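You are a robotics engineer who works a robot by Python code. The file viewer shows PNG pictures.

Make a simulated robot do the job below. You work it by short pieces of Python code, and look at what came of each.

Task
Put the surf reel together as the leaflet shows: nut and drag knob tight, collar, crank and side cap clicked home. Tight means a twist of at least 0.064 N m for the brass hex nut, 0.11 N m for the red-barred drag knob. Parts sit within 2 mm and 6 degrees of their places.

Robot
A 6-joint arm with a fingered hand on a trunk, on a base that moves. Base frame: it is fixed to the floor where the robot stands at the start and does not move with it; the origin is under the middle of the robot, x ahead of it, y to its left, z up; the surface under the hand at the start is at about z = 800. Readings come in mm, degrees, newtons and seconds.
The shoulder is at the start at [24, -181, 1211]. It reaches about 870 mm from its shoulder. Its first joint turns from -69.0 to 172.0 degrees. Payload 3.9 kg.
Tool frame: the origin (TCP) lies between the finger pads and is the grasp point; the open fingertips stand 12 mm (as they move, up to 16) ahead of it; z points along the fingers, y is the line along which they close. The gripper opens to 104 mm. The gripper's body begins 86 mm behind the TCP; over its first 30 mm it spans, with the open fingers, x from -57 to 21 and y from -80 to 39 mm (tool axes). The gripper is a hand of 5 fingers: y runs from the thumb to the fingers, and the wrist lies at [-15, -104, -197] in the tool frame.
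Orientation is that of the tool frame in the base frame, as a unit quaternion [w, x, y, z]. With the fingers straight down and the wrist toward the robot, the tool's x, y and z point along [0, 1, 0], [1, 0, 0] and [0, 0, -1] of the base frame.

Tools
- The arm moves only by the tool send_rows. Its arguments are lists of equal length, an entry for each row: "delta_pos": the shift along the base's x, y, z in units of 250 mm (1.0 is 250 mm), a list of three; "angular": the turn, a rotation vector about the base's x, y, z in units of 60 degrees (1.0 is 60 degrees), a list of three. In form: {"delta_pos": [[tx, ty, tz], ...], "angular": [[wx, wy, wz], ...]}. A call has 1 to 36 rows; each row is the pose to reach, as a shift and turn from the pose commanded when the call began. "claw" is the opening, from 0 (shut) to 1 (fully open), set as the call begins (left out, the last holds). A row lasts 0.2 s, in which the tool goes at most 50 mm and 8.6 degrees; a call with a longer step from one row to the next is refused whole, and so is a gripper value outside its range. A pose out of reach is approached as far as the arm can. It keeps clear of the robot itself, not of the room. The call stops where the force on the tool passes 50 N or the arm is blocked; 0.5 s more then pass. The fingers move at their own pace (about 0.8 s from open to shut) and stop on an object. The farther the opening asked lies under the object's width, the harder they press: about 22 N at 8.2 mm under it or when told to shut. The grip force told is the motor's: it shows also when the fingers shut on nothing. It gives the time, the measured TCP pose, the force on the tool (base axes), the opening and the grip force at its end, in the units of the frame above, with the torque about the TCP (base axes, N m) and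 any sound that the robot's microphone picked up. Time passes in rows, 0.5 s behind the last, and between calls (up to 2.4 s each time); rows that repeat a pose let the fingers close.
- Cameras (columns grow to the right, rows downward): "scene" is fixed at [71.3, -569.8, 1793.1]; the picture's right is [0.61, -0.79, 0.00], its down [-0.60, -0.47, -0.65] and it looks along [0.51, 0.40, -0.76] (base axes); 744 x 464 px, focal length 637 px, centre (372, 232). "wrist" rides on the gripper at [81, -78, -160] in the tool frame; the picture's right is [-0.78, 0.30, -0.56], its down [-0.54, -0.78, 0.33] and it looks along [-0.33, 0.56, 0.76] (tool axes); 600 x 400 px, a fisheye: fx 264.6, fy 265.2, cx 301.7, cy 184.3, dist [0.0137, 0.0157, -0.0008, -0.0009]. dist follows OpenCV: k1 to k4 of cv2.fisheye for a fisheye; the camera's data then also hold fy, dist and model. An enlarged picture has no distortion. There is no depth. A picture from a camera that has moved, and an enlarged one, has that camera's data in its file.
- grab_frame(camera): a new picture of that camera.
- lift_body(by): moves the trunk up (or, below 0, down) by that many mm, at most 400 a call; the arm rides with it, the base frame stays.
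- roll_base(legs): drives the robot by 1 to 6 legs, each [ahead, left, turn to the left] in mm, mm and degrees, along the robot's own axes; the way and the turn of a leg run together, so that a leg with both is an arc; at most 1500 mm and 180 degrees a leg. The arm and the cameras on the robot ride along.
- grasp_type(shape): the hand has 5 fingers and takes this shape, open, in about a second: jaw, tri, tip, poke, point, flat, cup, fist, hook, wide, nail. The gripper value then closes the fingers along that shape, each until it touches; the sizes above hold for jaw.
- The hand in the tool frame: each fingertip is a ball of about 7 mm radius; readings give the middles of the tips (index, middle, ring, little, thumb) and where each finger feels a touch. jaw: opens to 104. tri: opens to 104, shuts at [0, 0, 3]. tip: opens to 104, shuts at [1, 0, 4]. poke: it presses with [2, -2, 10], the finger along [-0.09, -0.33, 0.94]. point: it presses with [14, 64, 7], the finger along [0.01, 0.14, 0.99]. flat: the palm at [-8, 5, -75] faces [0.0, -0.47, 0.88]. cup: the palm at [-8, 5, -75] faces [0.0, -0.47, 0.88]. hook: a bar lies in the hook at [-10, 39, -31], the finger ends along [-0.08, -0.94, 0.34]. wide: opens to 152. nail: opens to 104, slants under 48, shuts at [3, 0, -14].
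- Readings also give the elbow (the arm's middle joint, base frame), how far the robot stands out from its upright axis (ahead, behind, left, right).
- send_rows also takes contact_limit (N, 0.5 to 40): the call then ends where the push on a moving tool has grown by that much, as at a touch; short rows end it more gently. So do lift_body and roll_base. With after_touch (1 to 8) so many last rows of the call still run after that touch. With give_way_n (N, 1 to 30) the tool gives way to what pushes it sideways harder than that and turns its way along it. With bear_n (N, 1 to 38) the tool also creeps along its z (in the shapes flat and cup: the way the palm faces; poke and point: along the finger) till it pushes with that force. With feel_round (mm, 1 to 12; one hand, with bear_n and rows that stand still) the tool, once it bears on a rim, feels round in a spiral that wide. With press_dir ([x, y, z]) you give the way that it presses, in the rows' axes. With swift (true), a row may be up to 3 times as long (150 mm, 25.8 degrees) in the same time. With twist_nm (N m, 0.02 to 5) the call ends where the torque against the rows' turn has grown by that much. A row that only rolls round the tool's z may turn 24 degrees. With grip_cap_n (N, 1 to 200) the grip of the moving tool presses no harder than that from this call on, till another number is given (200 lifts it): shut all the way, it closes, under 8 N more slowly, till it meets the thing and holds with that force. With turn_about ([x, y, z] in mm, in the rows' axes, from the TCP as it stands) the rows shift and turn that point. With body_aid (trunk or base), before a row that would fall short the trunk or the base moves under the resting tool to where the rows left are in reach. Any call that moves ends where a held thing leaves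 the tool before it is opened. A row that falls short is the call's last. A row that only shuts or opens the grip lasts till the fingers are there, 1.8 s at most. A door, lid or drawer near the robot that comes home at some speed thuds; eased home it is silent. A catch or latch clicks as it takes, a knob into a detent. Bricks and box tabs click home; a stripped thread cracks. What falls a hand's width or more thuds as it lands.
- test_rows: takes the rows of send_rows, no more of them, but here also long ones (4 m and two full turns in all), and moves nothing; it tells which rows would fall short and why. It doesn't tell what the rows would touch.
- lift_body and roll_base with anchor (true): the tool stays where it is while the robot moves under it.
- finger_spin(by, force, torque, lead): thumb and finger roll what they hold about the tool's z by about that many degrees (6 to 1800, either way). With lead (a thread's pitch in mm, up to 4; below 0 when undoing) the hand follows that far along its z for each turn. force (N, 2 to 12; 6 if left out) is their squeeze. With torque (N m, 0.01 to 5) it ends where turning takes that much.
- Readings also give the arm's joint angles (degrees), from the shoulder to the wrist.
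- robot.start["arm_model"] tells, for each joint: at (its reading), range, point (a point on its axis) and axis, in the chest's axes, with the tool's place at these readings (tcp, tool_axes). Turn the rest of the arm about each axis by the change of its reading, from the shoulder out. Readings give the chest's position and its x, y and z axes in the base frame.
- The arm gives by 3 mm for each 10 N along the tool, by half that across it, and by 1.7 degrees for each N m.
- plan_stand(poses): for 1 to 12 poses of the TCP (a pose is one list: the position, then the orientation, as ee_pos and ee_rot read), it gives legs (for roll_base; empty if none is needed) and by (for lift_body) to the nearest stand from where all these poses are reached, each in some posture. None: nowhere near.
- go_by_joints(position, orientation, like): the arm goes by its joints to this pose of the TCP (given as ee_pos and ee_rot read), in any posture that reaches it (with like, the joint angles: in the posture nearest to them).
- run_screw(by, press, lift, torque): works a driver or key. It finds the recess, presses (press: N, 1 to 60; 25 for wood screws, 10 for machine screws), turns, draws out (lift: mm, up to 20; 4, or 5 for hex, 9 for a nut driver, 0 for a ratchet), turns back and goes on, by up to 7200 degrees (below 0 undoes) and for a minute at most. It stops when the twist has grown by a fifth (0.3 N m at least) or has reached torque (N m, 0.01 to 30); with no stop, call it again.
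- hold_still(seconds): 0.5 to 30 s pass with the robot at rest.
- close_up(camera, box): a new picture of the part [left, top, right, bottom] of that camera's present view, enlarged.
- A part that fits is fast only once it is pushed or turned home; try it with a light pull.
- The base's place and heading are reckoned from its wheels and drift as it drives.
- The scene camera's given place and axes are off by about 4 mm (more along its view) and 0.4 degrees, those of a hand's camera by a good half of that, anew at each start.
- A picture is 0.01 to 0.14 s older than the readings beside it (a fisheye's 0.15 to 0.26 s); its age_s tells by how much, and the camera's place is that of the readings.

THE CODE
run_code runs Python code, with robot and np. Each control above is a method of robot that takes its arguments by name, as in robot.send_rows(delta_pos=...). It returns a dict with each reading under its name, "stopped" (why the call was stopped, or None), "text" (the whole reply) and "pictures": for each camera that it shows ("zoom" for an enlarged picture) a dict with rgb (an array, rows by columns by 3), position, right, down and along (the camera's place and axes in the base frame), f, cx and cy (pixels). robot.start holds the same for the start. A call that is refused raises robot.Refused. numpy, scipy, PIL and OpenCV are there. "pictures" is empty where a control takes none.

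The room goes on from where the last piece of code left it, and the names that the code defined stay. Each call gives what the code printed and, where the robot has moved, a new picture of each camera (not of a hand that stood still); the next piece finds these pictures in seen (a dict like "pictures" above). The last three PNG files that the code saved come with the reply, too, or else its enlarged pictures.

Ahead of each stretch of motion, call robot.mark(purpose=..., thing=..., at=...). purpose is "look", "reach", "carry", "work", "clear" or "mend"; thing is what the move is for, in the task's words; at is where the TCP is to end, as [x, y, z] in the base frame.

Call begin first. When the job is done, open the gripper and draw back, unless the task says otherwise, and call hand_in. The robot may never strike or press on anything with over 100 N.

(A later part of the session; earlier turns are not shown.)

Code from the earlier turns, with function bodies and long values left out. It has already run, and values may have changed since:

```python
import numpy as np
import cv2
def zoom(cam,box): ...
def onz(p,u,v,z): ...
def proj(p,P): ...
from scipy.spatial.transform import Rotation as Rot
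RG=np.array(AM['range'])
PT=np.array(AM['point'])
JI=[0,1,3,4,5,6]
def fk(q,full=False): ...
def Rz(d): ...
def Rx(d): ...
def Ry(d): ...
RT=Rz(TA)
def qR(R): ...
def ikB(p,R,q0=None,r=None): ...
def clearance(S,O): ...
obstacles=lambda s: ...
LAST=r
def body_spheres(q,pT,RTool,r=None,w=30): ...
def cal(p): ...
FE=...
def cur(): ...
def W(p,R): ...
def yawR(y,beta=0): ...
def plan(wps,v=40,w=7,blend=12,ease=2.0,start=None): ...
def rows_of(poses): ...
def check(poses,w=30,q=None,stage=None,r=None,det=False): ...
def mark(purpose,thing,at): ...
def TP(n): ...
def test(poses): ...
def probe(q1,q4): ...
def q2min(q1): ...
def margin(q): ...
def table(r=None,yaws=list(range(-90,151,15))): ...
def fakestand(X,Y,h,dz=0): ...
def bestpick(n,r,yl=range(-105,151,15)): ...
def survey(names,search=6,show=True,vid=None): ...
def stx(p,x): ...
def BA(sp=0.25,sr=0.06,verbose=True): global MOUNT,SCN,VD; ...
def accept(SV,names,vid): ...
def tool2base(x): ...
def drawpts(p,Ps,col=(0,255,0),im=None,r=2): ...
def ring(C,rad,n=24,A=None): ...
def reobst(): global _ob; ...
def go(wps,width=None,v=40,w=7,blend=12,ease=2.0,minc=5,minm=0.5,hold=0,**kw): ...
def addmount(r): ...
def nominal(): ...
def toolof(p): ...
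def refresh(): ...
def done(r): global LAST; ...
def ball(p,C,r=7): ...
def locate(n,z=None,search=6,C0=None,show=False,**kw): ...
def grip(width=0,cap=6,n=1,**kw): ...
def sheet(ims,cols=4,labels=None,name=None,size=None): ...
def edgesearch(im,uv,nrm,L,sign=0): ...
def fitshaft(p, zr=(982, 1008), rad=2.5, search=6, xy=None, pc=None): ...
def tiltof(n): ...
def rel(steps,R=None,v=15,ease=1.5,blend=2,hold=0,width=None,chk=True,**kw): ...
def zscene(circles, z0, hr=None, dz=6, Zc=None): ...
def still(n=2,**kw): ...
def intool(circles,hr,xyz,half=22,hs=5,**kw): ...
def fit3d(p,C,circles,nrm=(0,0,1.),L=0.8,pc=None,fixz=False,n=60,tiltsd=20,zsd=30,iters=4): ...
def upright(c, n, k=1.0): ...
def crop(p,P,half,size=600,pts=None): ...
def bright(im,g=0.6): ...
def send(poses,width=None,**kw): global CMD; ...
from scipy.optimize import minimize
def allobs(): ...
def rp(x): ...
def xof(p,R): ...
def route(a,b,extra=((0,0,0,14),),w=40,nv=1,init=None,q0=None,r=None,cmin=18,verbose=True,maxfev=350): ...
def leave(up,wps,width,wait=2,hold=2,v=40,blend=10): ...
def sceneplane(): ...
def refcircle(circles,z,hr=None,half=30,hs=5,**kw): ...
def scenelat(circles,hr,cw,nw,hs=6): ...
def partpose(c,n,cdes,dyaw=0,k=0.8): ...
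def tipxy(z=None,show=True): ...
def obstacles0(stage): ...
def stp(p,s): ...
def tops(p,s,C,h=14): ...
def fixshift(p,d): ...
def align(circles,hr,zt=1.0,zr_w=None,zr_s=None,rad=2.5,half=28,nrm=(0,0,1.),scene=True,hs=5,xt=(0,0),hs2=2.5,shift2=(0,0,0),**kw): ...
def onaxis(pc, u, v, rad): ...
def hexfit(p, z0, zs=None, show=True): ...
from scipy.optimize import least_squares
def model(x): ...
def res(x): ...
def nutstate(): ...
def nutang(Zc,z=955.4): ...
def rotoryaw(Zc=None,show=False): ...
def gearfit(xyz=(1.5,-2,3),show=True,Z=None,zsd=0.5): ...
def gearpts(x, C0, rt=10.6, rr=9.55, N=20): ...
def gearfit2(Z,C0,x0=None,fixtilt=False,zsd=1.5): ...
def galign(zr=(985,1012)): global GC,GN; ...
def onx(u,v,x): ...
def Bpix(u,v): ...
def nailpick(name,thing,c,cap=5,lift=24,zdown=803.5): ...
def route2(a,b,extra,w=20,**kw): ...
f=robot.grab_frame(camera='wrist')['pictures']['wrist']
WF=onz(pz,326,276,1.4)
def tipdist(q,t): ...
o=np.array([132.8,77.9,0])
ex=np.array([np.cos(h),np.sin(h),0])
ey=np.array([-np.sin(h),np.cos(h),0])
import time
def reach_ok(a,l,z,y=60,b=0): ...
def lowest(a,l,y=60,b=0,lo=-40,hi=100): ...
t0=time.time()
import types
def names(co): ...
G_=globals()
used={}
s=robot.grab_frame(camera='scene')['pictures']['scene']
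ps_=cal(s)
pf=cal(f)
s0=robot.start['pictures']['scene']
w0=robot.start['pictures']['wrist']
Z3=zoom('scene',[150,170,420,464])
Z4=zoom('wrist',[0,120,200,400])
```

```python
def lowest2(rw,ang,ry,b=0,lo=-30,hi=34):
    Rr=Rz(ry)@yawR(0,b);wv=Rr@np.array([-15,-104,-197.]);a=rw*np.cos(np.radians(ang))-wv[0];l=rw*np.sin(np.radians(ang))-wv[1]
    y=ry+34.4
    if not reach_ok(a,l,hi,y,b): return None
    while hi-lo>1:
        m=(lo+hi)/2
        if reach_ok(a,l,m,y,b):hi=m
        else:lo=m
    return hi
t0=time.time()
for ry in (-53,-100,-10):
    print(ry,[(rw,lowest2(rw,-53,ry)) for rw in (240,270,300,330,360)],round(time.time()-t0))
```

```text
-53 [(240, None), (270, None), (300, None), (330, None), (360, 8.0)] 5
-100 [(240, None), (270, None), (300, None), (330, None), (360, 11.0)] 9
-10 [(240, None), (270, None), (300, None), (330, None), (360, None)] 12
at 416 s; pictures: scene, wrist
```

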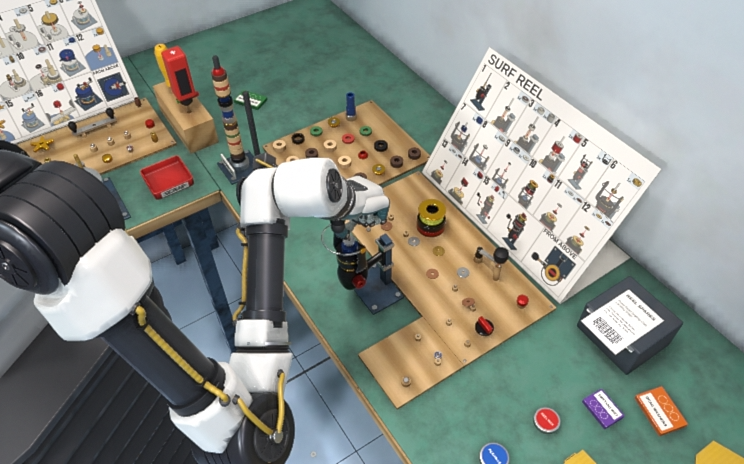

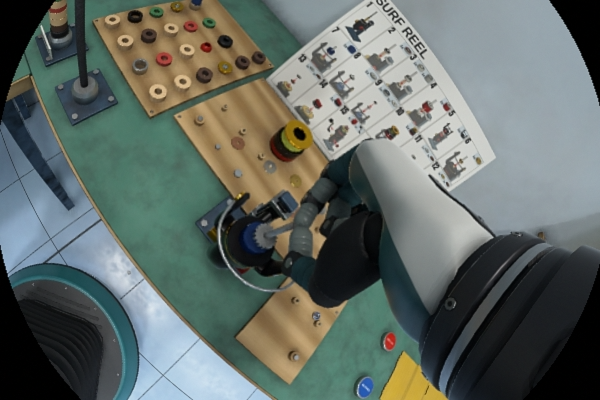

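```python
def ok2(rw,ang,ry,z,b=0):
    Rr=Rz(ry)@yawR(0,b);wv=Rr@np.array([-15,-104,-197.]);return reach_ok(rw*np.cos(np.radians(ang))-wv[0],rw*np.sin(np.radians(ang))-wv[1],z,ry+34.4,b)
t0=time.time();RES=[]
for ry in range(-180,180,30):
    row=[]
    for rw in (315,330,345,360):
        row.append(lowest2(rw,-53,ry,hi=18,lo=-6))
    RES.append((ry,row));print(ry,row,round(time.time()-t0))
    if time.time()-t0>100:break
```

```text
-180 [None, None, None, None] 3
-150 [None, None, None, None] 6
-120 [None, None, 9.75, 12.75] 12
-90 [None, None, 6.75, 9.75] 21
-60 [None, None, 4.5, 7.5] 27
-30 [None, None, 12.0, 12.0] 35
0 [None, None, 9.75, 12.75] 42
30 [None, None, 6.0, 8.25] 49
60 [None, None, None, 6.75] 53
90 [None, None, None, None] 56
120 [None, None, None, None] 58
150 [None, None, None, None] 61
at 416 s; pictures: scene, wrist
```

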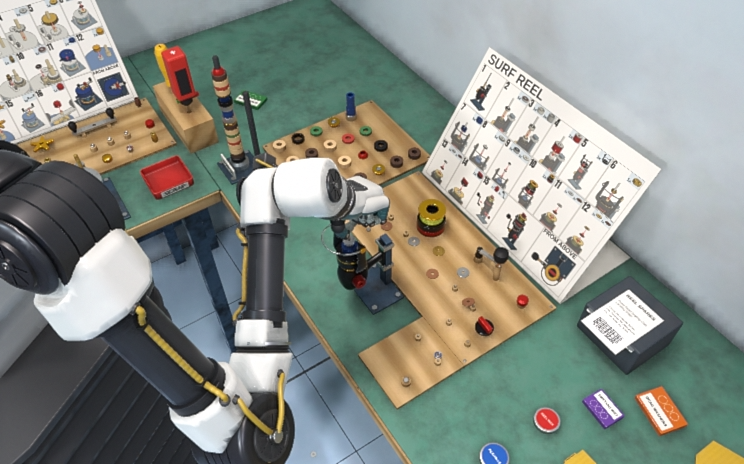

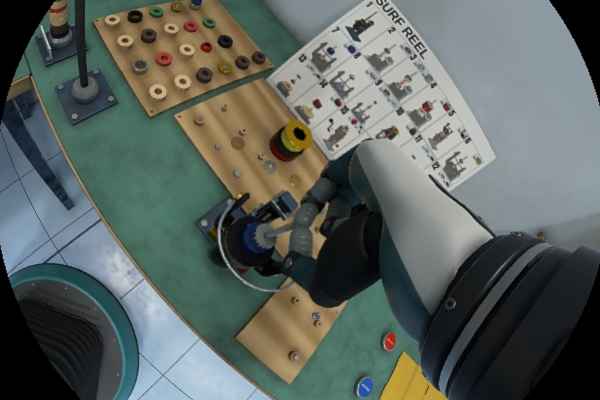

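```python
print(RG)
fs=fakestand(53,84,63,0)
q=np.array(LAST['joint angles'],float)
p,R=cur();Q=Rz(63-34.4);p1=Q@(p+[0,0,40]-[100,117,0])+[53,84,0];R1=Q@R;print(p1)
for wp in ([W([400,170,1000],yawR(30)),W([385,150,850],yawR(15)),W([385,150,620],yawR(3))],):
    ps=plan(wp,start=(p1,R1),v=45,blend=25);check(ps,w=26,r=fs,det=True)
```

```text
[[ -66.  170.]
 [ -23.  147.]
 [   0.    0.]
 [   2.  144.]
 [-164.  164.]
 [-115.  115.]
 [-172.  172.]]
[ 505.02162647  273.22815492 1046.28347901]
[ 497.  265. 1043.] 4 86 ('rod', 26) [ -8.  34.   0. 140.  16. -94.  36.]
[ 474.  243. 1033.] 0 118 ('rod', 26) [-12.  26.   0. 144.   7. -96.  35.]
[ 443.  213. 1019.] -3 121 ('rotor', 19) [-17.  12.   0. 147.  -7. -97.  28.]
[ 415.  185. 1004.] -6 113 ('rotor', 19) [-24.  -3.   0. 149. -19. -92.  22.]
[399. 168. 973.] -14 107 ('rotor', 19) [-30. -11.   0. 146. -25. -81.  23.]
[393. 161. 931.] -16 103 ('rotor', 11) [-35. -13.   0. 139. -29. -71.  31.]
[389. 155. 887.] -16 107 ('rotor', 11) [-37. -13.   0. 131. -33. -63.  41.]
[386. 151. 842.] -14 125 ('rotor', 11) [-38. -11.   0. 121. -37. -58.  52.]
[385. 150. 798.] -12 131 ('body', 11) [-36.  -9.   0. 112. -41. -53.  62.]
[385. 150. 753.] -11 134 ('body', 11) [-34.  -8.   0. 101. -45. -49.  73.]
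[385. 150. 708.] -9 148 ('body', 11) [-30.  -6.   0.  89. -50. -45.  84.]
[385. 150. 664.] -8 171 ('body', 11) [-26.  -5.   0.  76. -56. -42.  96.]
[385. 150. 631.] -7 191 ('body', 11) [-21.  -4.   0.  65. -62. -39. 106.]
[385. 150. 620.] -7 199 ('body', 11) [-20.  -4.   0.  61. -64. -38. 109.]
check: rows 14 margin -16 clearance 86 ('rod', 26) step 14 q [-20.  -4.   0.  61. -64. -38. 109.]
at 416 s; pictures: none, as the robot has not moved
```

```python
def q7(v): q=np.zeros(7);q[JI]=v;return q
def deepest(xy,Rr,ch,seeds):
    # robot-relative frame; ch=(position,axes)
    c,C=ch;out=[]
    def con(v):
        p,R=fk(q7(v));p=C@p+c;return np.r_[(p[:2]-xy)/100,Rot.from_matrix(C@R@Rr.T).as_rotvec()]
    for s0 in seeds:
        s=minimize(lambda v:(C@fk(q7(v))[0]+c)[2]/100,s0,method='SLSQP',constraints=dict(type='eq',fun=con),bounds=[tuple(RG[i]) for i in JI],options=dict(maxiter=150,ftol=1e-9,eps=1e-4))
        if np.abs(con(s.x)).max()<3e-3: out.append((s.fun*100,s.x))
    return sorted(out,key=lambda t:t[0])
def deepest2(xy,Rr,ch,seeds):
    c,C=ch;out=[]
    def f(v,zt):
        p,R=fk(q7(v));p=C@p+c;return np.r_[(p[:2]-xy),300*Rot.from_matrix(C@R@Rr.T).as_rotvec(),0.03*(p[2]-zt)]
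    for s0 in seeds:
        s=least_squares(f,s0,args=(-150,),bounds=(RG[JI,0],RG[JI,1]),x_scale=10,max_nfev=80)
        if np.abs(s.fun[:5]).max()<0.6: out.append(((C@fk(q7(s.x))[0]+c)[2],s.x))
    return sorted(out,key=lambda t:t[0])
ch=(np.array([105,-5.8,865.]),Ry(30))
def tcp_rel(rw,ang,ry,b=0):
    Rr=Rz(ry)@yawR(0,b);wv=Rr@np.array([-15,-104,-197.]);return np.array([rw*np.cos(np.radians(ang))-wv[0],rw*np.sin(np.radians(ang))-wv[1]]),Rr
seeds=[[30,10,20,a,b,c] for a in (-120,-40,40,120) for b in (-40,40) for c in (-100,0,100)]
t0=time.time()
for ry in (-90,-60,-30,30):
    xy,Rr=tcp_rel(345,-53,ry);d=deepest2(xy,Rr,ch,seeds);u=[]
    for z,v in d:
        if not any(np.abs(v-w).max()<8 for _,w in u):u.append((z,v))
    print(ry,[(round(z,1),v.round().tolist()) for z,v in u[:4]],round(time.time()-t0))
```

```text
-90 [(np.float64(13.0), [32.0, 11.0, 18.0, 125.0, 32.0, -40.0]), (np.float64(24.1), [27.0, 8.0, 7.0, -83.0, -29.0, 172.0])] 1
-60 [(np.float64(10.9), [31.0, 9.0, 21.0, 98.0, 23.0, -41.0]), (np.float64(22.8), [31.0, 12.0, 2.0, -127.0, -26.0, -172.0]), (np.float64(29.7), [23.0, 11.0, 17.0, -111.0, -23.0, 172.0])] 1
-30 [(np.float64(13.3), [29.0, 5.0, 24.0, 55.0, 16.0, -26.0]), (np.float64(21.7), [29.0, 14.0, 11.0, -164.0, -22.0, -162.0]), (np.float64(53.2), [14.0, 14.0, 38.0, -136.0, -12.0, 172.0])] 2
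30 [(np.float64(12.0), [30.0, 10.0, 22.0, 115.0, -29.0, -136.0]), (np.float64(22.6), [31.0, 4.0, 3.0, -38.0, 36.0, 10.0]), (np.float64(358.6), [-22.0, 57.0, 127.0, -151.0, 28.0, -172.0])] 3
at 416 s; pictures: none, as the robot has not moved
```

```python
SA=(-40,84,63);fs=fakestand(*SA,0)
def fkT(q,r):
    c=np.array(r['chest position']);C=np.array(r['chest axes']).T;p,R=fk(q);return RT.T@(C@p+c),RT.T@C@R
p,R=cur();q0,e=ikB(RT@(p+[0,0,40]),RT@R,np.array(LAST['joint angles'],float));print(q0.round())
xy,Rr=tcp_rel(345,-53,-60,-6);ph=Rz(63)@np.r_[xy,0]+[SA[0],SA[1],600];Rh=Rz(63)@Rr
qh,e=ikB(RT@ph,RT@Rh,q7([15,9,40,98,23,-41]),fs);print(ph.round(),qh.round(),e)
def tableclear(S):
    # distance of spheres to both table tops (with aprons)
    d1=np.linalg.norm(np.c_[np.maximum(0,488-S[:,0]),np.maximum(0,np.maximum(S[:,2]-802,720-S[:,2]))],axis=1)-S[:,3]
    d2=np.linalg.norm(np.c_[np.maximum(0,472-S[:,1]),np.maximum(0,np.maximum(S[:,2]-802,720-S[:,2]))],axis=1)-S[:,3]
    return min(d1.min(),d2.min())
for t in np.linspace(0,1,11):
    q=q0+(qh-q0)*t;pp,RR=fkT(q,fs);S=body_spheres(q,pp,RR,fs);print(pp.round(),round(margin(q)),round(tableclear(S)),round(clearance(S,obstacles(8))[0]))
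```

```text
[ -6.  37.   0. 138.  20. -92.  36.]
[382. 163. 600.] [  -9.   17.    0.   63.  163.   41. -104.] 0.00018662829050989085
[ 417.  274. 1048.] 6 271 131
[ 387.  312. 1003.] 14 231 115
[359. 347. 974.] 21 203 119
[344. 378. 957.] 29 189 124
[348. 403. 945.] 27 169 116
[374. 416. 925.] 25 135 94
[413. 411. 888.] 23 91 72
[451. 381. 827.] 21 29 68
[467. 324. 748.] 19 -21 82
[445. 248. 666.] 15 3 155
[382. 163. 600.] 1 69 165
at 416 s; pictures: none, as the robot has not moved
```

```python
p1,R1=fkT(q0,fs)
for (xa,ya,yw,yw2) in [(380,90,45,30),(385,60,45,25),(385,40,35,15)]:
    ps=plan([W([xa,ya,1010],yawR(yw)),W([xa,ya,640],yawR(yw2))],start=(p1,R1),v=45,blend=45);q=q0.copy();ms=[];tc=[]
    for pp,RR in ps:
        q,e=ikB(RT@pp,RT@RR,q,fs);ms.append(round(margin(q)) if e<1 else -99);tc.append(round(tableclear(body_spheres(q,pp,RR,fs))))
    print(ms,min(tc),q.round())
```

```text
[4, -99, -99, -99, -99, -99, -99, -99, 11, 18, 19, 15, 12, 11, 11] 49 [-27.  14.   0.  66. -50. -15.  88.]
[4, -99, -99, -99, -99, -99, -99, -99, -99, -29, -40, -48, -55, -62, -67, -69] 46 [-135.  152.    0.   74.   -7.  -61.  209.]
[4, -99, -99, -99, -99, -99, -99, -99, -99, 1, 11, 17, 17, 14, 12, 12] 50 [-31.  15.   0.  67. -53. -23. 105.]
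at 416 s; pictures: none, as the robot has not moved
```

```python
def evalpath(wps,q0,start,r,v=45,blend=45):
    ps=plan(wps,start=start,v=v,blend=blend);q=q0.copy();ms=[];tc=[];js=[]
    for pp,RR in ps:
        q2,e=ikB(RT@pp,RT@RR,q,r);js.append(np.abs(q2-q).max());q=q2;ms.append(round(margin(q)) if e<1 else -99);S=body_spheres(q,pp,RR,r);tc.append(round(min(tableclear(S),clearance(S,obstacles(8))[0])))
        if e>1:break
    return ms,min(tc),round(max(js)),q.round(),len(ps)
for mid in [(400,230,860,45),(400,200,860,45),(410,200,850,35),(390,230,850,50)]:
  for end in [(385,130,640,30),(385,160,640,45),(385,100,640,10)]:
    print(mid,end,evalpath([W(mid[:3],yawR(mid[3])),W(end[:3],yawR(end[3]))],q0,(p1,R1),fs))
```

```text
(400, 230, 860, 45) (385, 130, 640, 30) ([7, 9, 13, 18, 16, 14, 12, 10, 9, 8, 8, 8], 38, 13, array([-22.,  11.,   0.,  66., -42., -19.,  77.]), 12)
(400, 230, 860, 45) (385, 160, 640, 45) ([7, 9, 13, 18, 17, 14, 12, 11, 10, 9, 8, 8], 36, 10, array([-19.,  11.,   0.,  68., -17., -15.,  40.]), 12)
(400, 230, 860, 45) (385, 100, 640, 10) ([7, 9, 13, 18, 16, 13, 11, 9, 7, 7, 6, 6], 44, 14, array([-23.,   9.,   0.,  67., -46., -31.,  96.]), 12)
(400, 200, 860, 45) (385, 130, 640, 30) ([6, 8, 11, 15, 20, 18, 15, 12, 10, 8, 8, 8], 38, 13, array([-22.,  11.,   0.,  66., -42., -19.,  77.]), 12)
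(400, 200, 860, 45) (385, 160, 640, 45) ([6, 8, 11, 15, 20, 19, 16, 13, 11, 9, 8, 8], 35, 11, array([-19.,  11.,   0.,  68., -17., -15.,  40.]), 12)
(400, 200, 860, 45) (385, 100, 640, 10) ([6, 8, 11, 16, 21, 18, 14, 11, 9, 7, 7, 6], 43, 14, array([-23.,   9.,   0.,  67., -46., -31.,  96.]), 12)
(410, 200, 850, 35) (385, 130, 640, 30) ([7, 9, 12, 17, 19, 16, 13, 11, 9, 8, 8, 8], 35, 11, array([-22.,  11.,   0.,  66., -42., -19.,  77.]), 12)
(410, 200, 850, 35) (385, 160, 640, 45) ([7, 8, 12, 16, 19, 16, 14, 12, 10, 9, 8, 8], 32, 11, array([-19.,  11.,   0.,  68., -17., -15.,  40.]), 12)
(410, 200, 850, 35) (385, 100, 640, 10) ([7, 9, 12, 17, 18, 15, 12, 10, 8, 7, 6, 6], 41, 12, array([-23.,   9.,   0.,  67., -46., -31.,  96.]), 12)
(390, 230, 850, 50) (385, 130, 640, 30) ([7, 9, 13, 17, 17, 14, 12, 10, 9, 8, 8, 8], 41, 14, array([-22.,  11.,   0.,  66., -42., -19.,  77.]), 12)
(390, 230, 850, 50) (385, 160, 640, 45) ([7, 9, 12, 17, 17, 14, 12, 11, 10, 8, 8, 8], 39, 11, array([-19.,  11.,   0.,  68., -17., -15.,  39.]), 12)
(390, 230, 850, 50) (385, 100, 640, 10) ([7, 9, 12, 17, 17, 14, 12, 10, 8, 7, 7, 6, 6], 45, 14, array([-23.,   9.,   0.,  67., -46., -31.,  96.]), 13)
at 416 s; pictures: none, as the robot has not moved
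```

```python
mark('mend','white washer',[380,130,640])
p,R=cur();r=rel([[0,-1,6],[0,-1,42]],v=15,width=26)
def standT():
    x,y,h=LAST['robot x, y, heading'];v=RT.T@[x,y,0];return v[0],v[1],h+19.1
def legto(X,Y,H):
    x,y,h=standT();d=Rz(-h)@np.array([X-x,Y-y,0]);return d[0],d[1],H-h
a,l,t=legto(*SA);print(standT(),a,l,t)
# a leg with a turn is an arc: rotate the chord back by half the turn and scale to arc length
th=np.radians(t);k=(th/2)/np.sin(th/2);v=Rz(-t/2)@np.array([a,l,0])*k;print(v)
r=done(robot.roll_base(legs=[[float(v[0]),float(v[1]),float(t)]]));print(standT(),r['stands out'])
```

```text
t 417.0 stop: None | T [ 586.5   65.9 1050. ] yaw 22.2 tilt [0.2 0.1] F [0.5 0.2 0. ] M [-0.01, -0.01, -0.02] w 25.7 g 0.1 idx [  2.8  20.  -14. ] thb [  2.1 -20.5 -14.5]
    joints allow a turn about the tool's z of : [60.0, -10.0]
    meas-CMD [-0.9  1.7  2.5] meas-target [-0.9  0.1  1.7]
(np.float64(99.9989412040479), np.float64(117.06605724149665), 34.400000000000006) -134.19624740693513 51.81153212991335 28.599999999999994
[-118.46696111   84.22421578    0.        ]
t 419.0 stop: None | T [ 412.   270.  1046.7] yaw 50.9 tilt [0.  0.1] F [ 0.5  0.3 -0.5] M [0.01, -0.05, 0.01] w 25.7 g 0.0 idx [  2.8  20.  -14. ] thb [  2.1 -20.5 -14.5]
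(np.float64(-40.461779955030615), np.float64(80.17383839427099), 63.4) [437.0, 302.0, 296.0, 449.0]
at 419 s; pictures: scene, wrist
```

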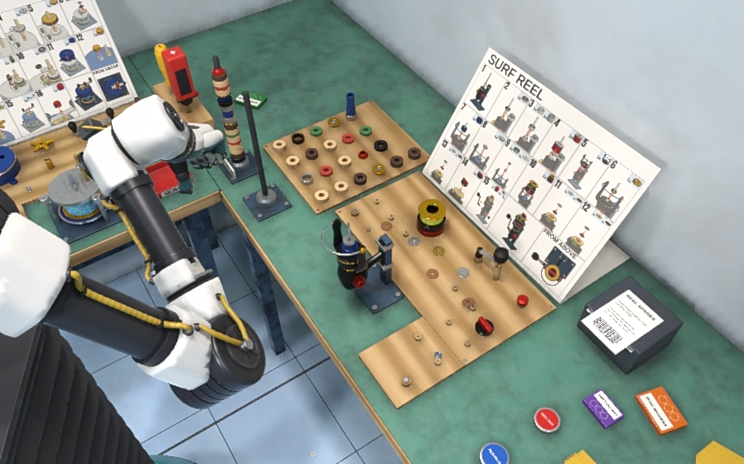

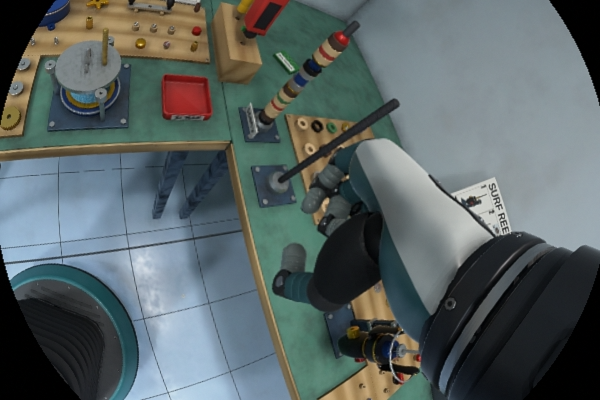

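```python
wps=[W([392,210,855],yawR(45)),W([378,130,640],yawR(30))]
print(evalpath(wps,np.array(LAST['joint angles'],float),cur(),LAST))
r=go(wps,v=45,blend=45)
r=done(robot.lift_body(by=-400));print({k:r[k] for k in ('chest position','chest axes','trunk travel left (down, up)','stands out','joint angles')})
```

```text
([6, 8, 11, 16, 19, 15, 13, 11, 9, 8, 7, 8], 45, 13, array([-22.,  11.,   0.,  67., -43., -19.,  78.]), 12)
check: rows 12 margin 6 clearance 135 ('rotor', 10) step 13 q [-22.  11.   0.  67. -43. -19.  78.]
t 422.3 stop: None | T [379.2 130.6 643.4] yaw 30.1 tilt [0.1 0.1] F [0.1 0.3 0. ] M [-0.02, 0.01, 0.0] w 25.7 g 0.0 idx [  2.8  20.  -14. ] thb [  1.1 -20.8 -15.3]
    joints allow a turn about the tool's z of : [40.0, -10.0]
    meas-CMD [-174.2  206.3    2.6] meas-target [1.2 0.6 3.4]
t 427.8 stop: None | T [376.1 131.5 241.9] yaw 30.1 tilt [-0.1  0. ] F [ 0.5 -0.  -1.4] M [0.0, -0.01, -0.01] w 25.7 g 0.0 idx [  2.8  20.  -14. ] thb [  1.1 -20.8 -15.3]
{'chest position': [47.5, 141.8, 924.2], 'chest axes': [[0.6532, 0.6352, -0.412], [-0.6963, 0.7177, 0.0026], [0.2974, 0.2852, 0.9112]], 'trunk travel left (down, up)': [-51.0, 406.0], 'stands out': [291.0, 302.0, 296.0, 415.0], 'joint angles': [-18.4, 14.2, 0.0, 83.2, -51.1, -19.5, 91.1]}
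at 428 s; pictures: scene, wrist
```

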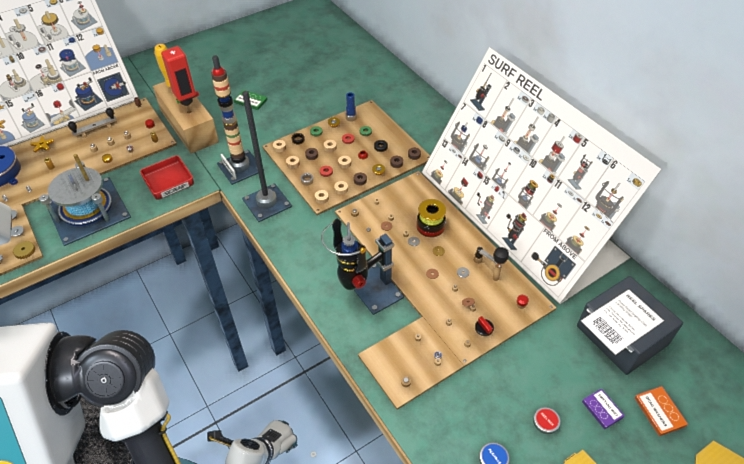

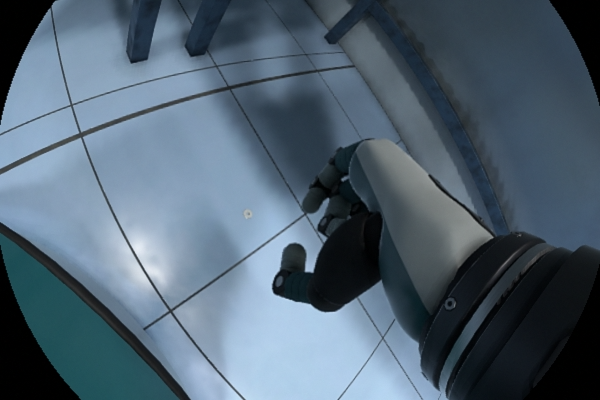

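```python
r=done(robot.lift_body(by=-60));print({k:r[k] for k in ('chest position','chest axes','trunk travel left (down, up)','stands out','joint angles','robot x, y, heading')})
base=refresh();uv=proj(cal(base),WF)[0];print(uv)
FE['white']=(7.95,2.85)
cf=locate('white',z=1.4,C0=RT.T@WF,search=22,show=True)
def relchest(r=None):
    r=r or LAST;x,y,h=r['robot x, y, heading'];Q=Rz(-h)
    return Q@(np.array(r['chest position'])-[x,y,0]),Q@np.array(r['chest axes']).T
ch=relchest();print(ch[0].round(1),ch[1].round(3),'shoulder',(ch[0]+ch[1]@PT[1]).round(1))
```

```text
t 429.0 stop: None | T [376.2 131.1 191. ] yaw 30.1 tilt [ 0.1 -0. ] F [ 0.6 -0.9  0.5] M [0.0, 0.0, 0.0] w 25.7 g 0.1 idx [  2.8  20.  -14. ] thb [  1.1 -20.8 -15.3]
    out of reach, approached as far as the arm can : row 1
{'chest position': [66.0, 162.4, 859.8], 'chest axes': [[0.615, 0.5985, -0.5134], [-0.6963, 0.7178, 0.0026], [0.37, 0.3559, 0.8582]], 'trunk travel left (down, up)': [0.0, 457.0], 'stands out': [334.0, 302.0, 296.0, 415.0], 'joint angles': [-17.3, 15.8, 0.0, 87.5, -54.2, -20.0, 96.1], 'robot x, y, heading': [-12.1, 89.1, 44.2]}
[260.34334209 205.7871183 ]
white at [474.01 161.     1.4 ] shift [ 2.32 -1.06  0.  ] r 7.90 inl 1.00
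[107.1  -1.9 859.8] [[ 0.858  0.001  0.513]
 [ 0.     1.    -0.003]
 [-0.513  0.003  0.858]] shoulder [ 142.3 -177.8  840.4]
at 429 s; pictures: scene, wrist, i111.png
```

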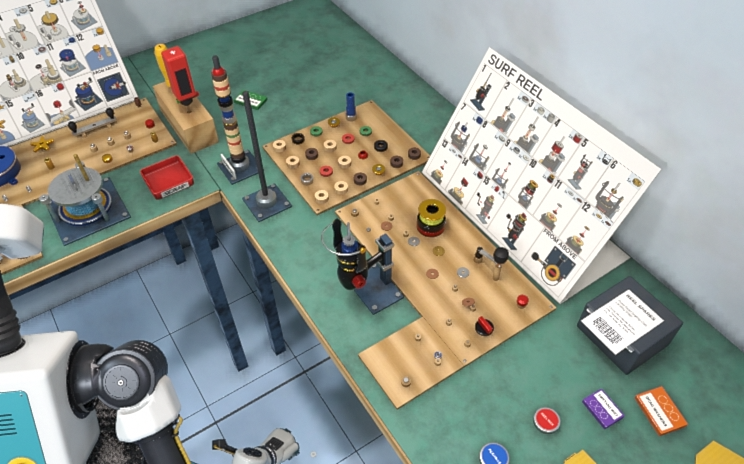

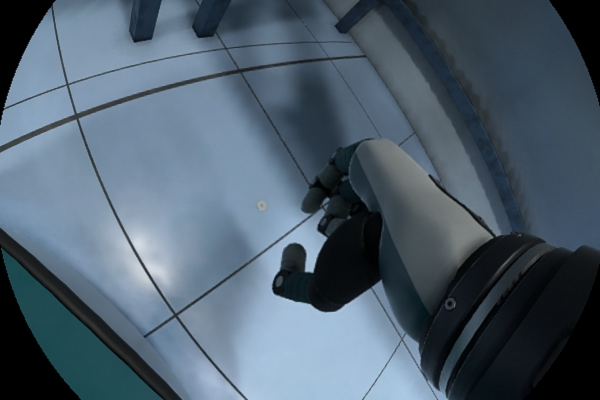

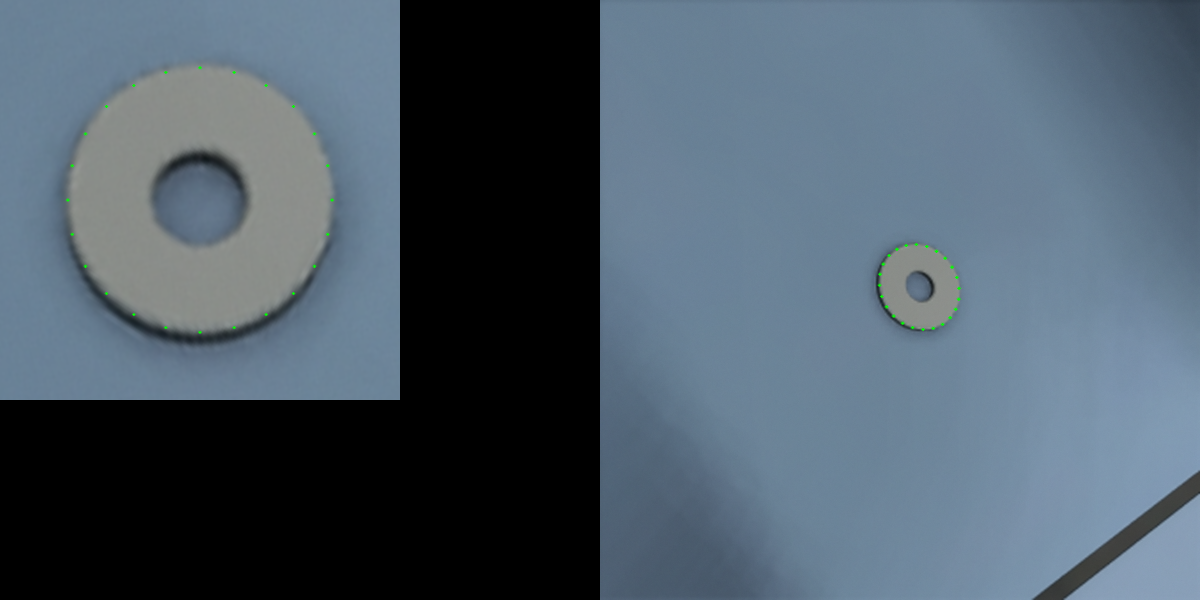

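```python
for ang in (-44,-51,-58):
  for ry in (-80,-70,-60,-50,-40):
    xy,Rr=tcp_rel(342,ang,ry);d=deepest2(xy,Rr,ch,[[31,9,21,98,23,-41]]);print(ang,ry,[(round(z,1),v.round().tolist()) for z,v in d])
for ry in (10,20,30,40,50,60):
    xy,Rr=tcp_rel(342,-51,ry);d=deepest2(xy,Rr,ch,[[30,10,22,115,-29,-136]]);print(ry,[(round(z,1),v.round().tolist()) for z,v in d])
```

```text
-44 -80 [(np.float64(6.8), [36.0, 8.0, 19.0, 118.0, 33.0, -44.0])]
-44 -70 [(np.float64(6.1), [36.0, 7.0, 20.0, 110.0, 29.0, -46.0])]
-44 -60 [(np.float64(5.6), [35.0, 6.0, 21.0, 102.0, 26.0, -47.0])]
-44 -50 [(np.float64(5.3), [35.0, 5.0, 22.0, 92.0, 22.0, -47.0])]
-44 -40 [(np.float64(5.5), [34.0, 4.0, 23.0, 82.0, 19.0, -45.0])]
-51 -80 [(np.float64(5.7), [33.0, 10.0, 19.0, 117.0, 30.0, -42.0])]
-51 -70 [(np.float64(5.0), [33.0, 9.0, 20.0, 108.0, 27.0, -42.0])]
-51 -60 [(np.float64(4.5), [33.0, 9.0, 21.0, 98.0, 24.0, -42.0])]
-51 -50 [(np.float64(4.3), [32.0, 7.0, 22.0, 87.0, 21.0, -40.0])]
-51 -40 [(np.float64(4.9), [31.0, 6.0, 24.0, 74.0, 18.0, -37.0])]
-58 -80 [(np.float64(6.3), [30.0, 12.0, 19.0, 115.0, 27.0, -38.0])]
-58 -70 [(np.float64(5.6), [30.0, 11.0, 20.0, 105.0, 24.0, -37.0])]
-58 -60 [(np.float64(5.2), [29.0, 10.0, 22.0, 93.0, 22.0, -35.0])]
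-58 -50 [(np.float64(5.3), [29.0, 9.0, 23.0, 80.0, 20.0, -32.0])]
-58 -40 [(np.float64(6.5), [28.0, 8.0, 24.0, 65.0, 18.0, -26.0])]
10 [(np.float64(8.0), [31.0, 12.0, 21.0, 136.0, -23.0, -139.0])]
20 [(np.float64(6.5), [31.0, 11.0, 22.0, 124.0, -25.0, -136.0])]
30 [(np.float64(5.4), [31.0, 10.0, 22.0, 114.0, -28.0, -135.0])]
40 [(np.float64(4.8), [32.0, 9.0, 22.0, 105.0, -32.0, -136.0])]
50 [(np.float64(4.5), [32.0, 8.0, 22.0, 97.0, -35.0, -137.0])]
60 [(np.float64(4.4), [32.0, 8.0, 22.0, 89.0, -39.0, -140.0])]
at 429 s; pictures: none, as the robot has not moved
```

```python
def rel2T(xy,z,Rr):
    X,Y,H=standT();return Rz(H)@np.r_[xy,z]+[X,Y,0],Rz(H)@Rr
xy,Rr=tcp_rel(352,-51,-52,-8);pT,RTl=rel2T(xy,100,Rr)
qh,e=ikB(RT@pT,RT@RTl,q7([10,8,60,87,21,-40]));print(pT.round(),qh.round(),e)
qa=np.array(LAST['joint angles'],float)
for t in np.linspace(0,1,7):
    q=qa+(qh-qa)*t;pp,RR=fkT(q,LAST);S=body_spheres(q,pp,RR,LAST);print(pp.round(),round(margin(q)),round(tableclear(S)),round((S[:,2]-S[:,3]).min()))
for z in (100,60,30):
    pT2,_=rel2T(xy,z,Rr);print(z,ikB(RT@pT2,RT@RTl,qh)[0].round())
```

```text
[374. 185. 100.] [   3.   20.    0.   78.  166.   36. -106.] 0.0004870559985353944
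[375. 134. 194.] 13 263 214
[368. 146. 171.] 14 262 187
[377. 172. 163.] 15 259 179
[402. 191. 158.] 16 253 175
[427. 190. 144.] 17 248 158
[422. 179. 118.] 18 243 138
[375. 185. 100.] -2 237 114
100 [   3.   20.    0.   78.  166.   36. -106.]
60 [  10.   17.    0.   64.  161.   28. -104.]
30 [ 16.  15.   0.  51. 154.  22. -98.]
at 429 s; pictures: none, as the robot has not moved
```

```python
xy0,_=tcp_rel(352,-51,-52,-8)
for z in (90,70):
  for ry in (-70,-52,-35,-20):
    for b in (-8,-20):
      Rr=Rz(ry)@yawR(0,b);xy,_=tcp_rel(365,-51,ry,b);pT,RTl=rel2T(xy,z,Rr);q,e=ikB(RT@pT,RT@RTl,q7([10,15,60,130,28,-80]));print(z,ry,b,pT.round(),q.round(),round(e,1))
```

```text
90 -70 -8 [393. 164.  90.] [  6.  20.   0.  73. 165.  43. -90.] 0.0
90 -70 -20 [348. 169.  90.] [   5.   21.    0.   73.  184.   42. -102.] 0.0
90 -52 -8 [387. 188.  90.] [   6.   20.    0.   73.  167.   33. -107.] 0.0
90 -52 -20 [343. 179.  90.] [   5.   21.    0.   72.  187.   37. -122.] 0.0
90 -35 -8 [375. 207.  90.] [   6.   21.    0.   71.  175.   25. -128.] 0.0
90 -35 -20 [336. 186.  90.] [   5.   21.    0.   71.  193.   32. -144.] 0.0
90 -20 -8 [361. 221.  90.] [   7.   20.    0.   67.  192.   16. -158.] 0.0
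90 -20 -20 [328. 190.  90.] [   5.   21.    0.   69.  201.   28. -166.] 0.0
70 -70 -8 [393. 164.  70.] [  9.  19.   0.  66. 163.  39. -89.] 0.0
70 -70 -20 [348. 169.  70.] [   8.   20.    0.   66.  183.   38. -103.] 0.0
70 -52 -8 [387. 188.  70.] [   9.   19.    0.   66.  164.   30. -106.] 0.0
70 -52 -20 [343. 179.  70.] [   8.   20.    0.   65.  186.   33. -124.] 0.0
70 -35 -8 [375. 207.  70.] [   9.   19.    0.   64.  173.   20. -128.] 0.0
70 -35 -20 [336. 186.  70.] [   8.   20.    0.   63.  194.   28. -146.] 0.0
70 -20 -8 [361. 221.  70.] [  10.   19.    0.   58.  196.   11. -164.] 0.0
70 -20 -20 [328. 190.  70.] [   8.   19.    0.   61.  204.   24. -170.] 0.0
at 429 s; pictures: none, as the robot has not moved
```

```python
xy,Rr=tcp_rel(358,-51,-56,3);pT,RTl=rel2T(xy,85,Rr)
qh,e=ikB(RT@pT,RT@RTl,q7([10,15,60,130,28,-80]));print(pT.round(),qh.round(),e)
mark('mend','white washer',pT)
r=done(robot.go_by_joints(position=(RT@pT).tolist(),orientation=list(map(float,qR(RT@RTl))),like=qh.tolist()));print(r['joint angles'],r['trunk travel left (down, up)'],r['chest position'])
def probe(rw,ang,ry,b,z=-16,g=0):
    xy,Rr=tcp_rel(rw,ang,ry,b);pT,RTl=rel2T(xy,z,Rr);ps=plan([W(pT+[0,0,35-z],RTl),W(pT,RTl)],v=12,w=4,blend=2)
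    return robot.test_rows(**rows_of(ps))['text'].split('\n')[0],[round(x[0][2]) for x in ps]
for rw in (352,346,340,334):print(rw,probe(rw,-51,-52,-8))
```

```text
[421. 186.  85.] [  8.  17.   0.  70. 143.  34. -86.] 0.0011706583120426673
t 435.4 stop: None | T [421.2 186.5  82.9] yaw 7.2 tilt [3.  0.2] F [ 0.  -0.4  0.4] M [-0.03, 0.0, 0.04] w 25.7 g 0.1 idx [  2.8  20.  -14. ] thb [  1.1 -20.8 -15.3]
[8.2, 16.8, 0.0, 71.3, 142.7, 35.2, -86.4] [0.0, 457.0] [66.5, 163.1, 859.6]
352 ('would fall short: row 11, 12 (row 11: the arm is stretched; short by 5.0 mm and 0.0 degrees; no clear posture reaches the last pose from here; with body_aid the robot looks for a place from which the rows are in reach)', [81, 74, 66, 57, 49, 40, 31, 19, 7, -5, -13, -16])
346 ('would fall short: row 12, 13 (row 12: the arm is stretched; short by 3.0 mm and 0.0 degrees; no clear posture reaches the last pose from here; with body_aid the robot looks for a place from which the rows are in reach)', [81, 75, 68, 60, 53, 45, 38, 28, 17, 6, -5, -13, -16])
340 ('would fall short: row 13 (row 13: the arm is stretched; short by 4.0 mm and 0.0 degrees; no clear posture reaches the last pose from here; with body_aid the robot looks for a place from which the rows are in reach)', [81, 75, 68, 61, 54, 46, 39, 30, 18, 7, -5, -13, -16])
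334 ('would fall short: row 13 (row 13: the arm is stretched; short by 4.0 mm and 0.0 degrees; no clear posture reaches the last pose from here; with body_aid the robot looks for a place from which the rows are in reach)', [81, 76, 68, 61, 54, 47, 40, 31, 20, 8, -4, -13, -16])
at 435 s; pictures: scene, wrist
```

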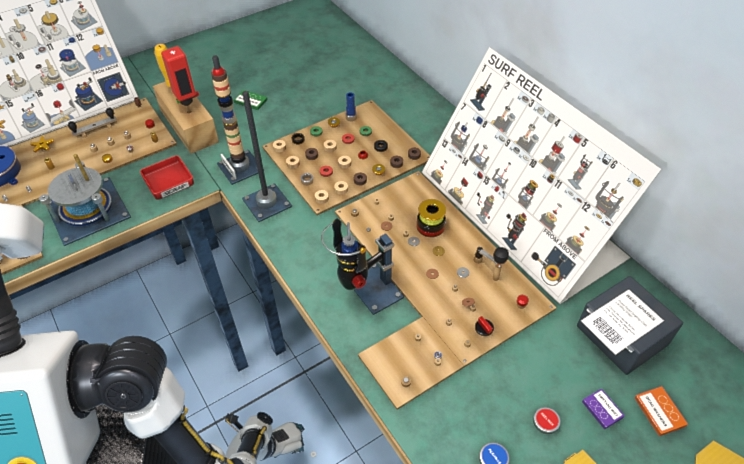

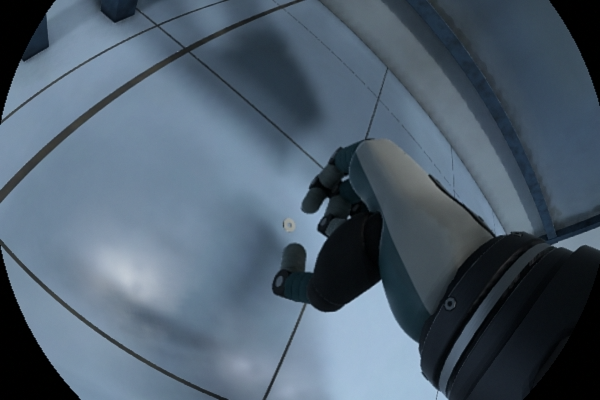

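```python
for b in (-8,-5):
  for rw in (334,328,322,316,308,300):
    t,zs=probe(rw,-51,-52,b,z=-18);print(b,rw,t[:150],zs[-4:])
```

```text
-8 334 would fall short: row 13, 14 (row 13: the arm is stretched; short by 3.0 mm and 0.0 degrees; no clear posture reaches the last pose from here; with bo [4, -7, -15, -18]
-8 328 would fall short: row 9, 10, 11, 12, 13, 14 (row 9: the arm would meet the robot's body; short by 5.0 mm and 0.0 degrees; no clear posture reaches the [5, -7, -15, -18]
-8 322 would fall short: row 9, 10, 11, 12, 13, 14 (row 9: the arm would meet the robot's body; short by 13.0 mm and 1.0 degrees; no clear posture reaches th [6, -6, -15, -18]
-8 316 would fall short: row 9, 10, 11, 12, 13, 14, 15 (row 9: the arm would meet the robot's body; short by 14.0 mm and 2.0 degrees; no clear posture reache [5, -7, -15, -18]
-8 308 would fall short: row 8, 9, 10, 11, 12, 13, 14, 15 (row 8: the arm would meet the robot's body; short by 11.0 mm and 1.0 degrees; no clear posture rea [6, -6, -15, -18]
-8 300 would fall short: row 8, 9, 10, 11, 12, 13, 14, 15, 16 (row 8: the arm would meet the robot's body; short by 13.0 mm and 1.0 degrees; no clear posture [5, -7, -15, -18]
-5 334 would fall short: row 11, 12, 13 (row 11: the arm would meet the robot's body; short by 4.0 mm and 0.0 degrees; no clear posture reaches the last pose [4, -7, -15, -18]
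-5 328 would fall short: row 8, 9, 10, 11, 12, 13 (row 8: the arm would meet the robot's body; short by 6.0 mm and 0.0 degrees; no clear posture reaches the  [5, -7, -15, -18]
-5 322 would fall short: row 8, 9, 10, 11, 12, 13, 14 (row 8: the arm would meet the robot's body; short by 7.0 mm and 1.0 degrees; no clear posture reaches  [4, -7, -15, -18]
-5 316 would fall short: row 8, 9, 10, 11, 12, 13, 14 (row 8: the arm would meet the robot's body; short by 13.0 mm and 1.0 degrees; no clear posture reaches [5, -7, -15, -18]
-5 308 would fall short: row 8, 9, 10, 11, 12, 13, 14, 15 (row 8: the arm would meet the robot's body; short by 14.0 mm and 1.0 degrees; no clear posture rea [4, -7, -15, -18]
-5 300 would fall short: row 7, 8, 9, 10, 11, 12, 13, 14, 15 (row 7: the arm would meet the robot's body; short by 9.0 mm and 1.0 degrees; no clear posture r [5, -7, -15, -18]
at 435 s; pictures: scene, wrist
```

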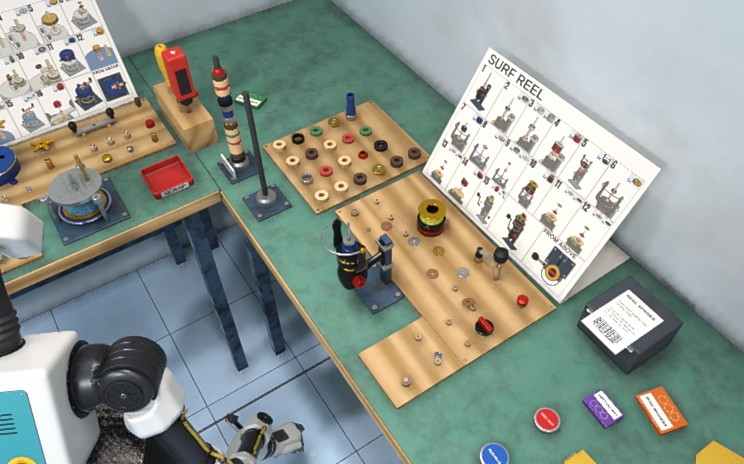

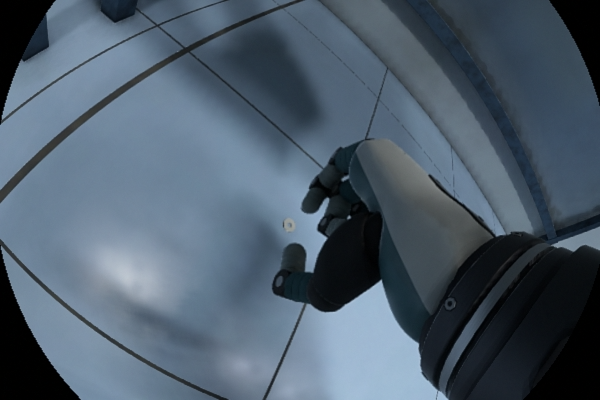

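```python
def probe2(rw,ang,ry,b,g=0,z=-25):
    Rr=Rz(ry)@Rx(g)@yawR(0,b);wv=Rr@np.array([-15,-104,-197.]);xy=np.array([rw*np.cos(np.radians(ang))-wv[0],rw*np.sin(np.radians(ang))-wv[1]])
    pT,RTl=rel2T(xy,0,Rr);ps=plan([W(pT+[0,0,35],RTl),W(pT+[0,0,0],RTl)],v=14,w=4,blend=2);n=len(ps)
    ps+=[(pT+[0,0,-k],RTl) for k in range(2,20,1)]
    t=robot.test_rows(**rows_of(ps[:36]))['text'].split('\n')[0]
    import re
    m=re.search(r'\(row (\d+): ([^;]*); short by ([\d.]+)',t)
    return (round(ps[int(m.group(1))-1][0][2],1),'body' if 'body' in m.group(2) else 'str',m.group(3)) if m else 'ok'
for ang,ry,g in [(-51,-52,0),(-43,-44,0),(-59,-60,0),(-51,-65,0),(-51,-40,0),(-51,-52,5),(-51,-52,-5)]:
    print(ang,ry,g,[(rw,probe2(rw,ang,ry,-6,g)) for rw in (342,337,333,329)])
```

```text
-51 -52 0 [(342, (np.float64(-13.0), 'str', '4.0')), (337, (np.float64(-14.0), 'str', '4.0')), (333, (np.float64(-2.0), 'body', '4.0')), (329, (np.float64(24.9), 'body', '7.0'))]
-43 -44 0 [(342, (np.float64(-3.0), 'body', '3.0')), (337, (np.float64(-2.0), 'body', '4.0')), (333, (np.float64(0.0), 'body', '5.0')), (329, (np.float64(36.3), 'body', '5.0'))]
-59 -60 0 [(342, (np.float64(-12.0), 'str', '4.0')), (337, (np.float64(-13.0), 'str', '3.0')), (333, (np.float64(12.3), 'body', '13.0')), (329, (np.float64(25.4), 'body', '9.0'))]
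-51 -65 0 [(342, (np.float64(-12.0), 'str', '3.0')), (337, (np.float64(-13.0), 'str', '3.0')), (333, (np.float64(13.4), 'body', '12.0')), (329, (np.float64(24.8), 'body', '9.0'))]
-51 -40 0 [(342, (np.float64(-13.0), 'str', '4.0')), (337, (np.float64(-13.0), 'str', '3.0')), (333, (np.float64(0.0), 'body', '4.0')), (329, (np.float64(26.5), 'body', '6.0'))]
-51 -52 5 [(342, (np.float64(-11.0), 'str', '4.0')), (337, (np.float64(-11.0), 'str', '3.0')), (333, (np.float64(3.0), 'body', '9.0')), (329, (np.float64(25.7), 'body', '9.0'))]
-51 -52 -5 [(342, (np.float64(-13.0), 'str', '3.0')), (337, (np.float64(-14.0), 'str', '3.0')), (333, (np.float64(-9.0), 'body', '4.0')), (329, (np.float64(25.0), 'body', '7.0'))]
at 435 s; pictures: scene, wrist
```

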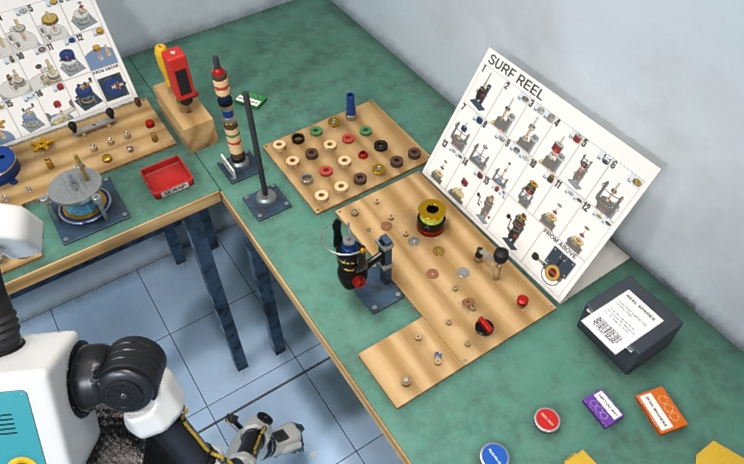

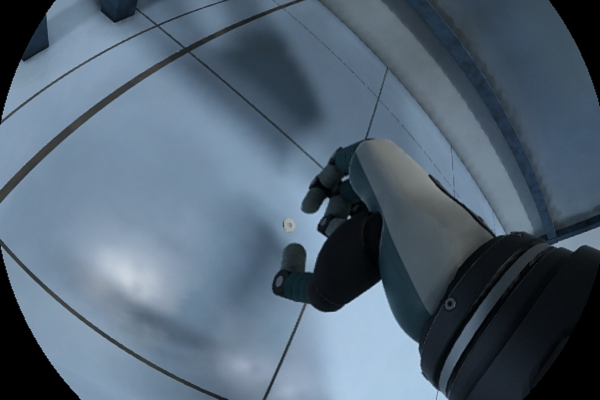

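```python
cf=locate('white',z=1.4,C0=cf,search=8)
xy,Rr=tcp_rel(337,-53,-53,-5.5);want=np.r_[xy,0]+Rr@np.array([1.5,-2.5,-7]);X,Y,H=standT();have=Rz(-H)@(cf-[X,Y,0]);d=(have-want)[:2];print(want,have,d)
mark('mend','white washer',[cf[0],cf[1],60])
r=done(robot.roll_base(legs=[[float(d[0]),float(d[1]),0.]]));print(standT(),r['trunk travel left (down, up)'],r['stands out'])
```

```text
white at [469.95 161.94   1.4 ] shift [-4.06  0.94  0.  ] r 7.87 inl 0.97
[ 265.8326853  -325.35482611    7.20738777] [ 302.38740344 -419.39262521    1.4       ] [ 36.55471814 -94.03779909]
t 436.9 stop: None | T [520.  175.4  84.7] yaw 7.4 tilt [3.  0.2] F [ 0.1  0.8 -0.4] M [-0.01, 0.0, 0.03] w 25.7 g 0.1 idx [  2.8  20.  -14. ] thb [  1.1 -20.8 -15.3]
(np.float64(53.12588440092511), np.float64(68.45210301093414), 63.2) [0.0, 457.0] [344.0, 307.0, 286.0, 418.0]
at 437 s; pictures: scene, wrist, 1299_zoom.png
```

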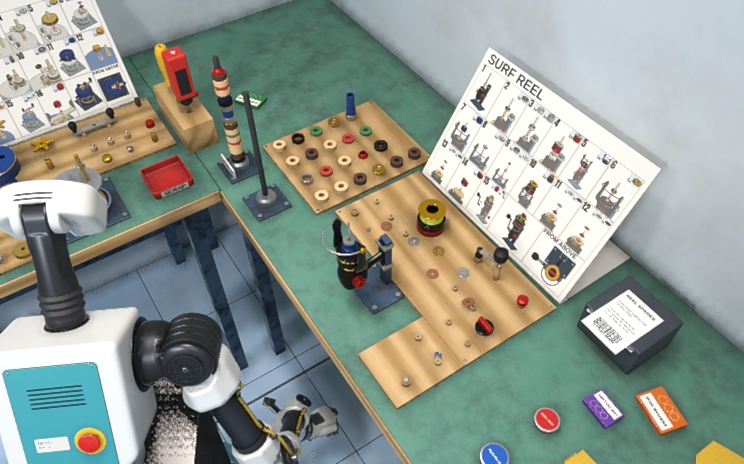

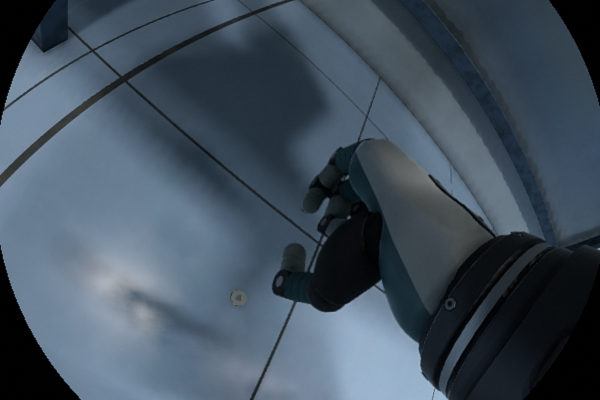

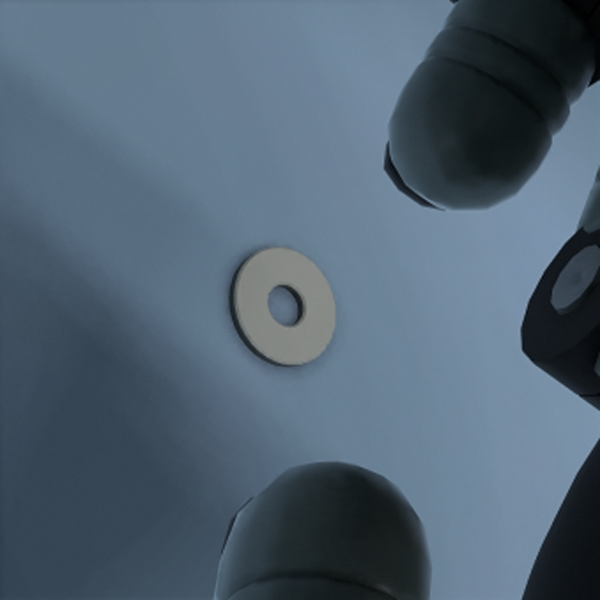

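```python
cf=locate('white',z=1.4,C0=cf,search=10)
def floorpose(c,ry=-53,b=-5.5,z=5,t=(1.5,-2.5,-7)):
    X,Y,H=standT();Rt=Rz(H+ry)@yawR(0,b);p=c-Rt@np.array(t);p[2]=z
    w=Rz(-H)@(p+Rt@[-15,-104,-197]-[X,Y,0]);print('wrist r %.1f ang %.1f'%(np.hypot(*w[:2]),np.degrees(np.arctan2(w[1],w[0]))))
    return p,Rt
pg,Rg=floorpose(cf)
ps=plan([W(pg+[8,2,30],Rg),W(pg,Rg)],v=18,w=4,blend=8);ps+=[ps[-1]]*2;print(test(ps))
q=np.array(LAST['joint angles'],float)
for pp,RR in ps:q,e=ikB(RT@pp,RT@RR,q);print(q.round(),round(e,1),end=';')
```

```text
white at [471.28 162.01   1.4 ] shift [1.32 0.07 0.  ] r 7.86 inl 0.96
wrist r 345.3 ang -52.7
every row is in reach
[  9.  17.   0.  70. 144.  34. -87.] 0.0;[  9.  17.   0.  67. 145.  32. -88.] 0.0;[ 11.  16.   0.  63. 146.  29. -89.] 0.0;[ 12.  16.   0.  59. 147.  26. -90.] 0.0;[ 14.  15.   0.  54. 147.  23. -91.] 0.0;[ 17.  14.   0.  48. 141.  21. -86.] 0.0;[ 21.  13.   0.  41. 132.  19. -78.] 0.0;[ 22.  12.   0.  39. 129.  18. -75.] 0.0;[ 22.  12.   0.  39. 129.  18. -75.] 0.0;[ 22.  12.   0.  39. 129.  18. -75.] 0.0;
at 437 s; pictures: scene, wrist, 1303_zoom.png
```

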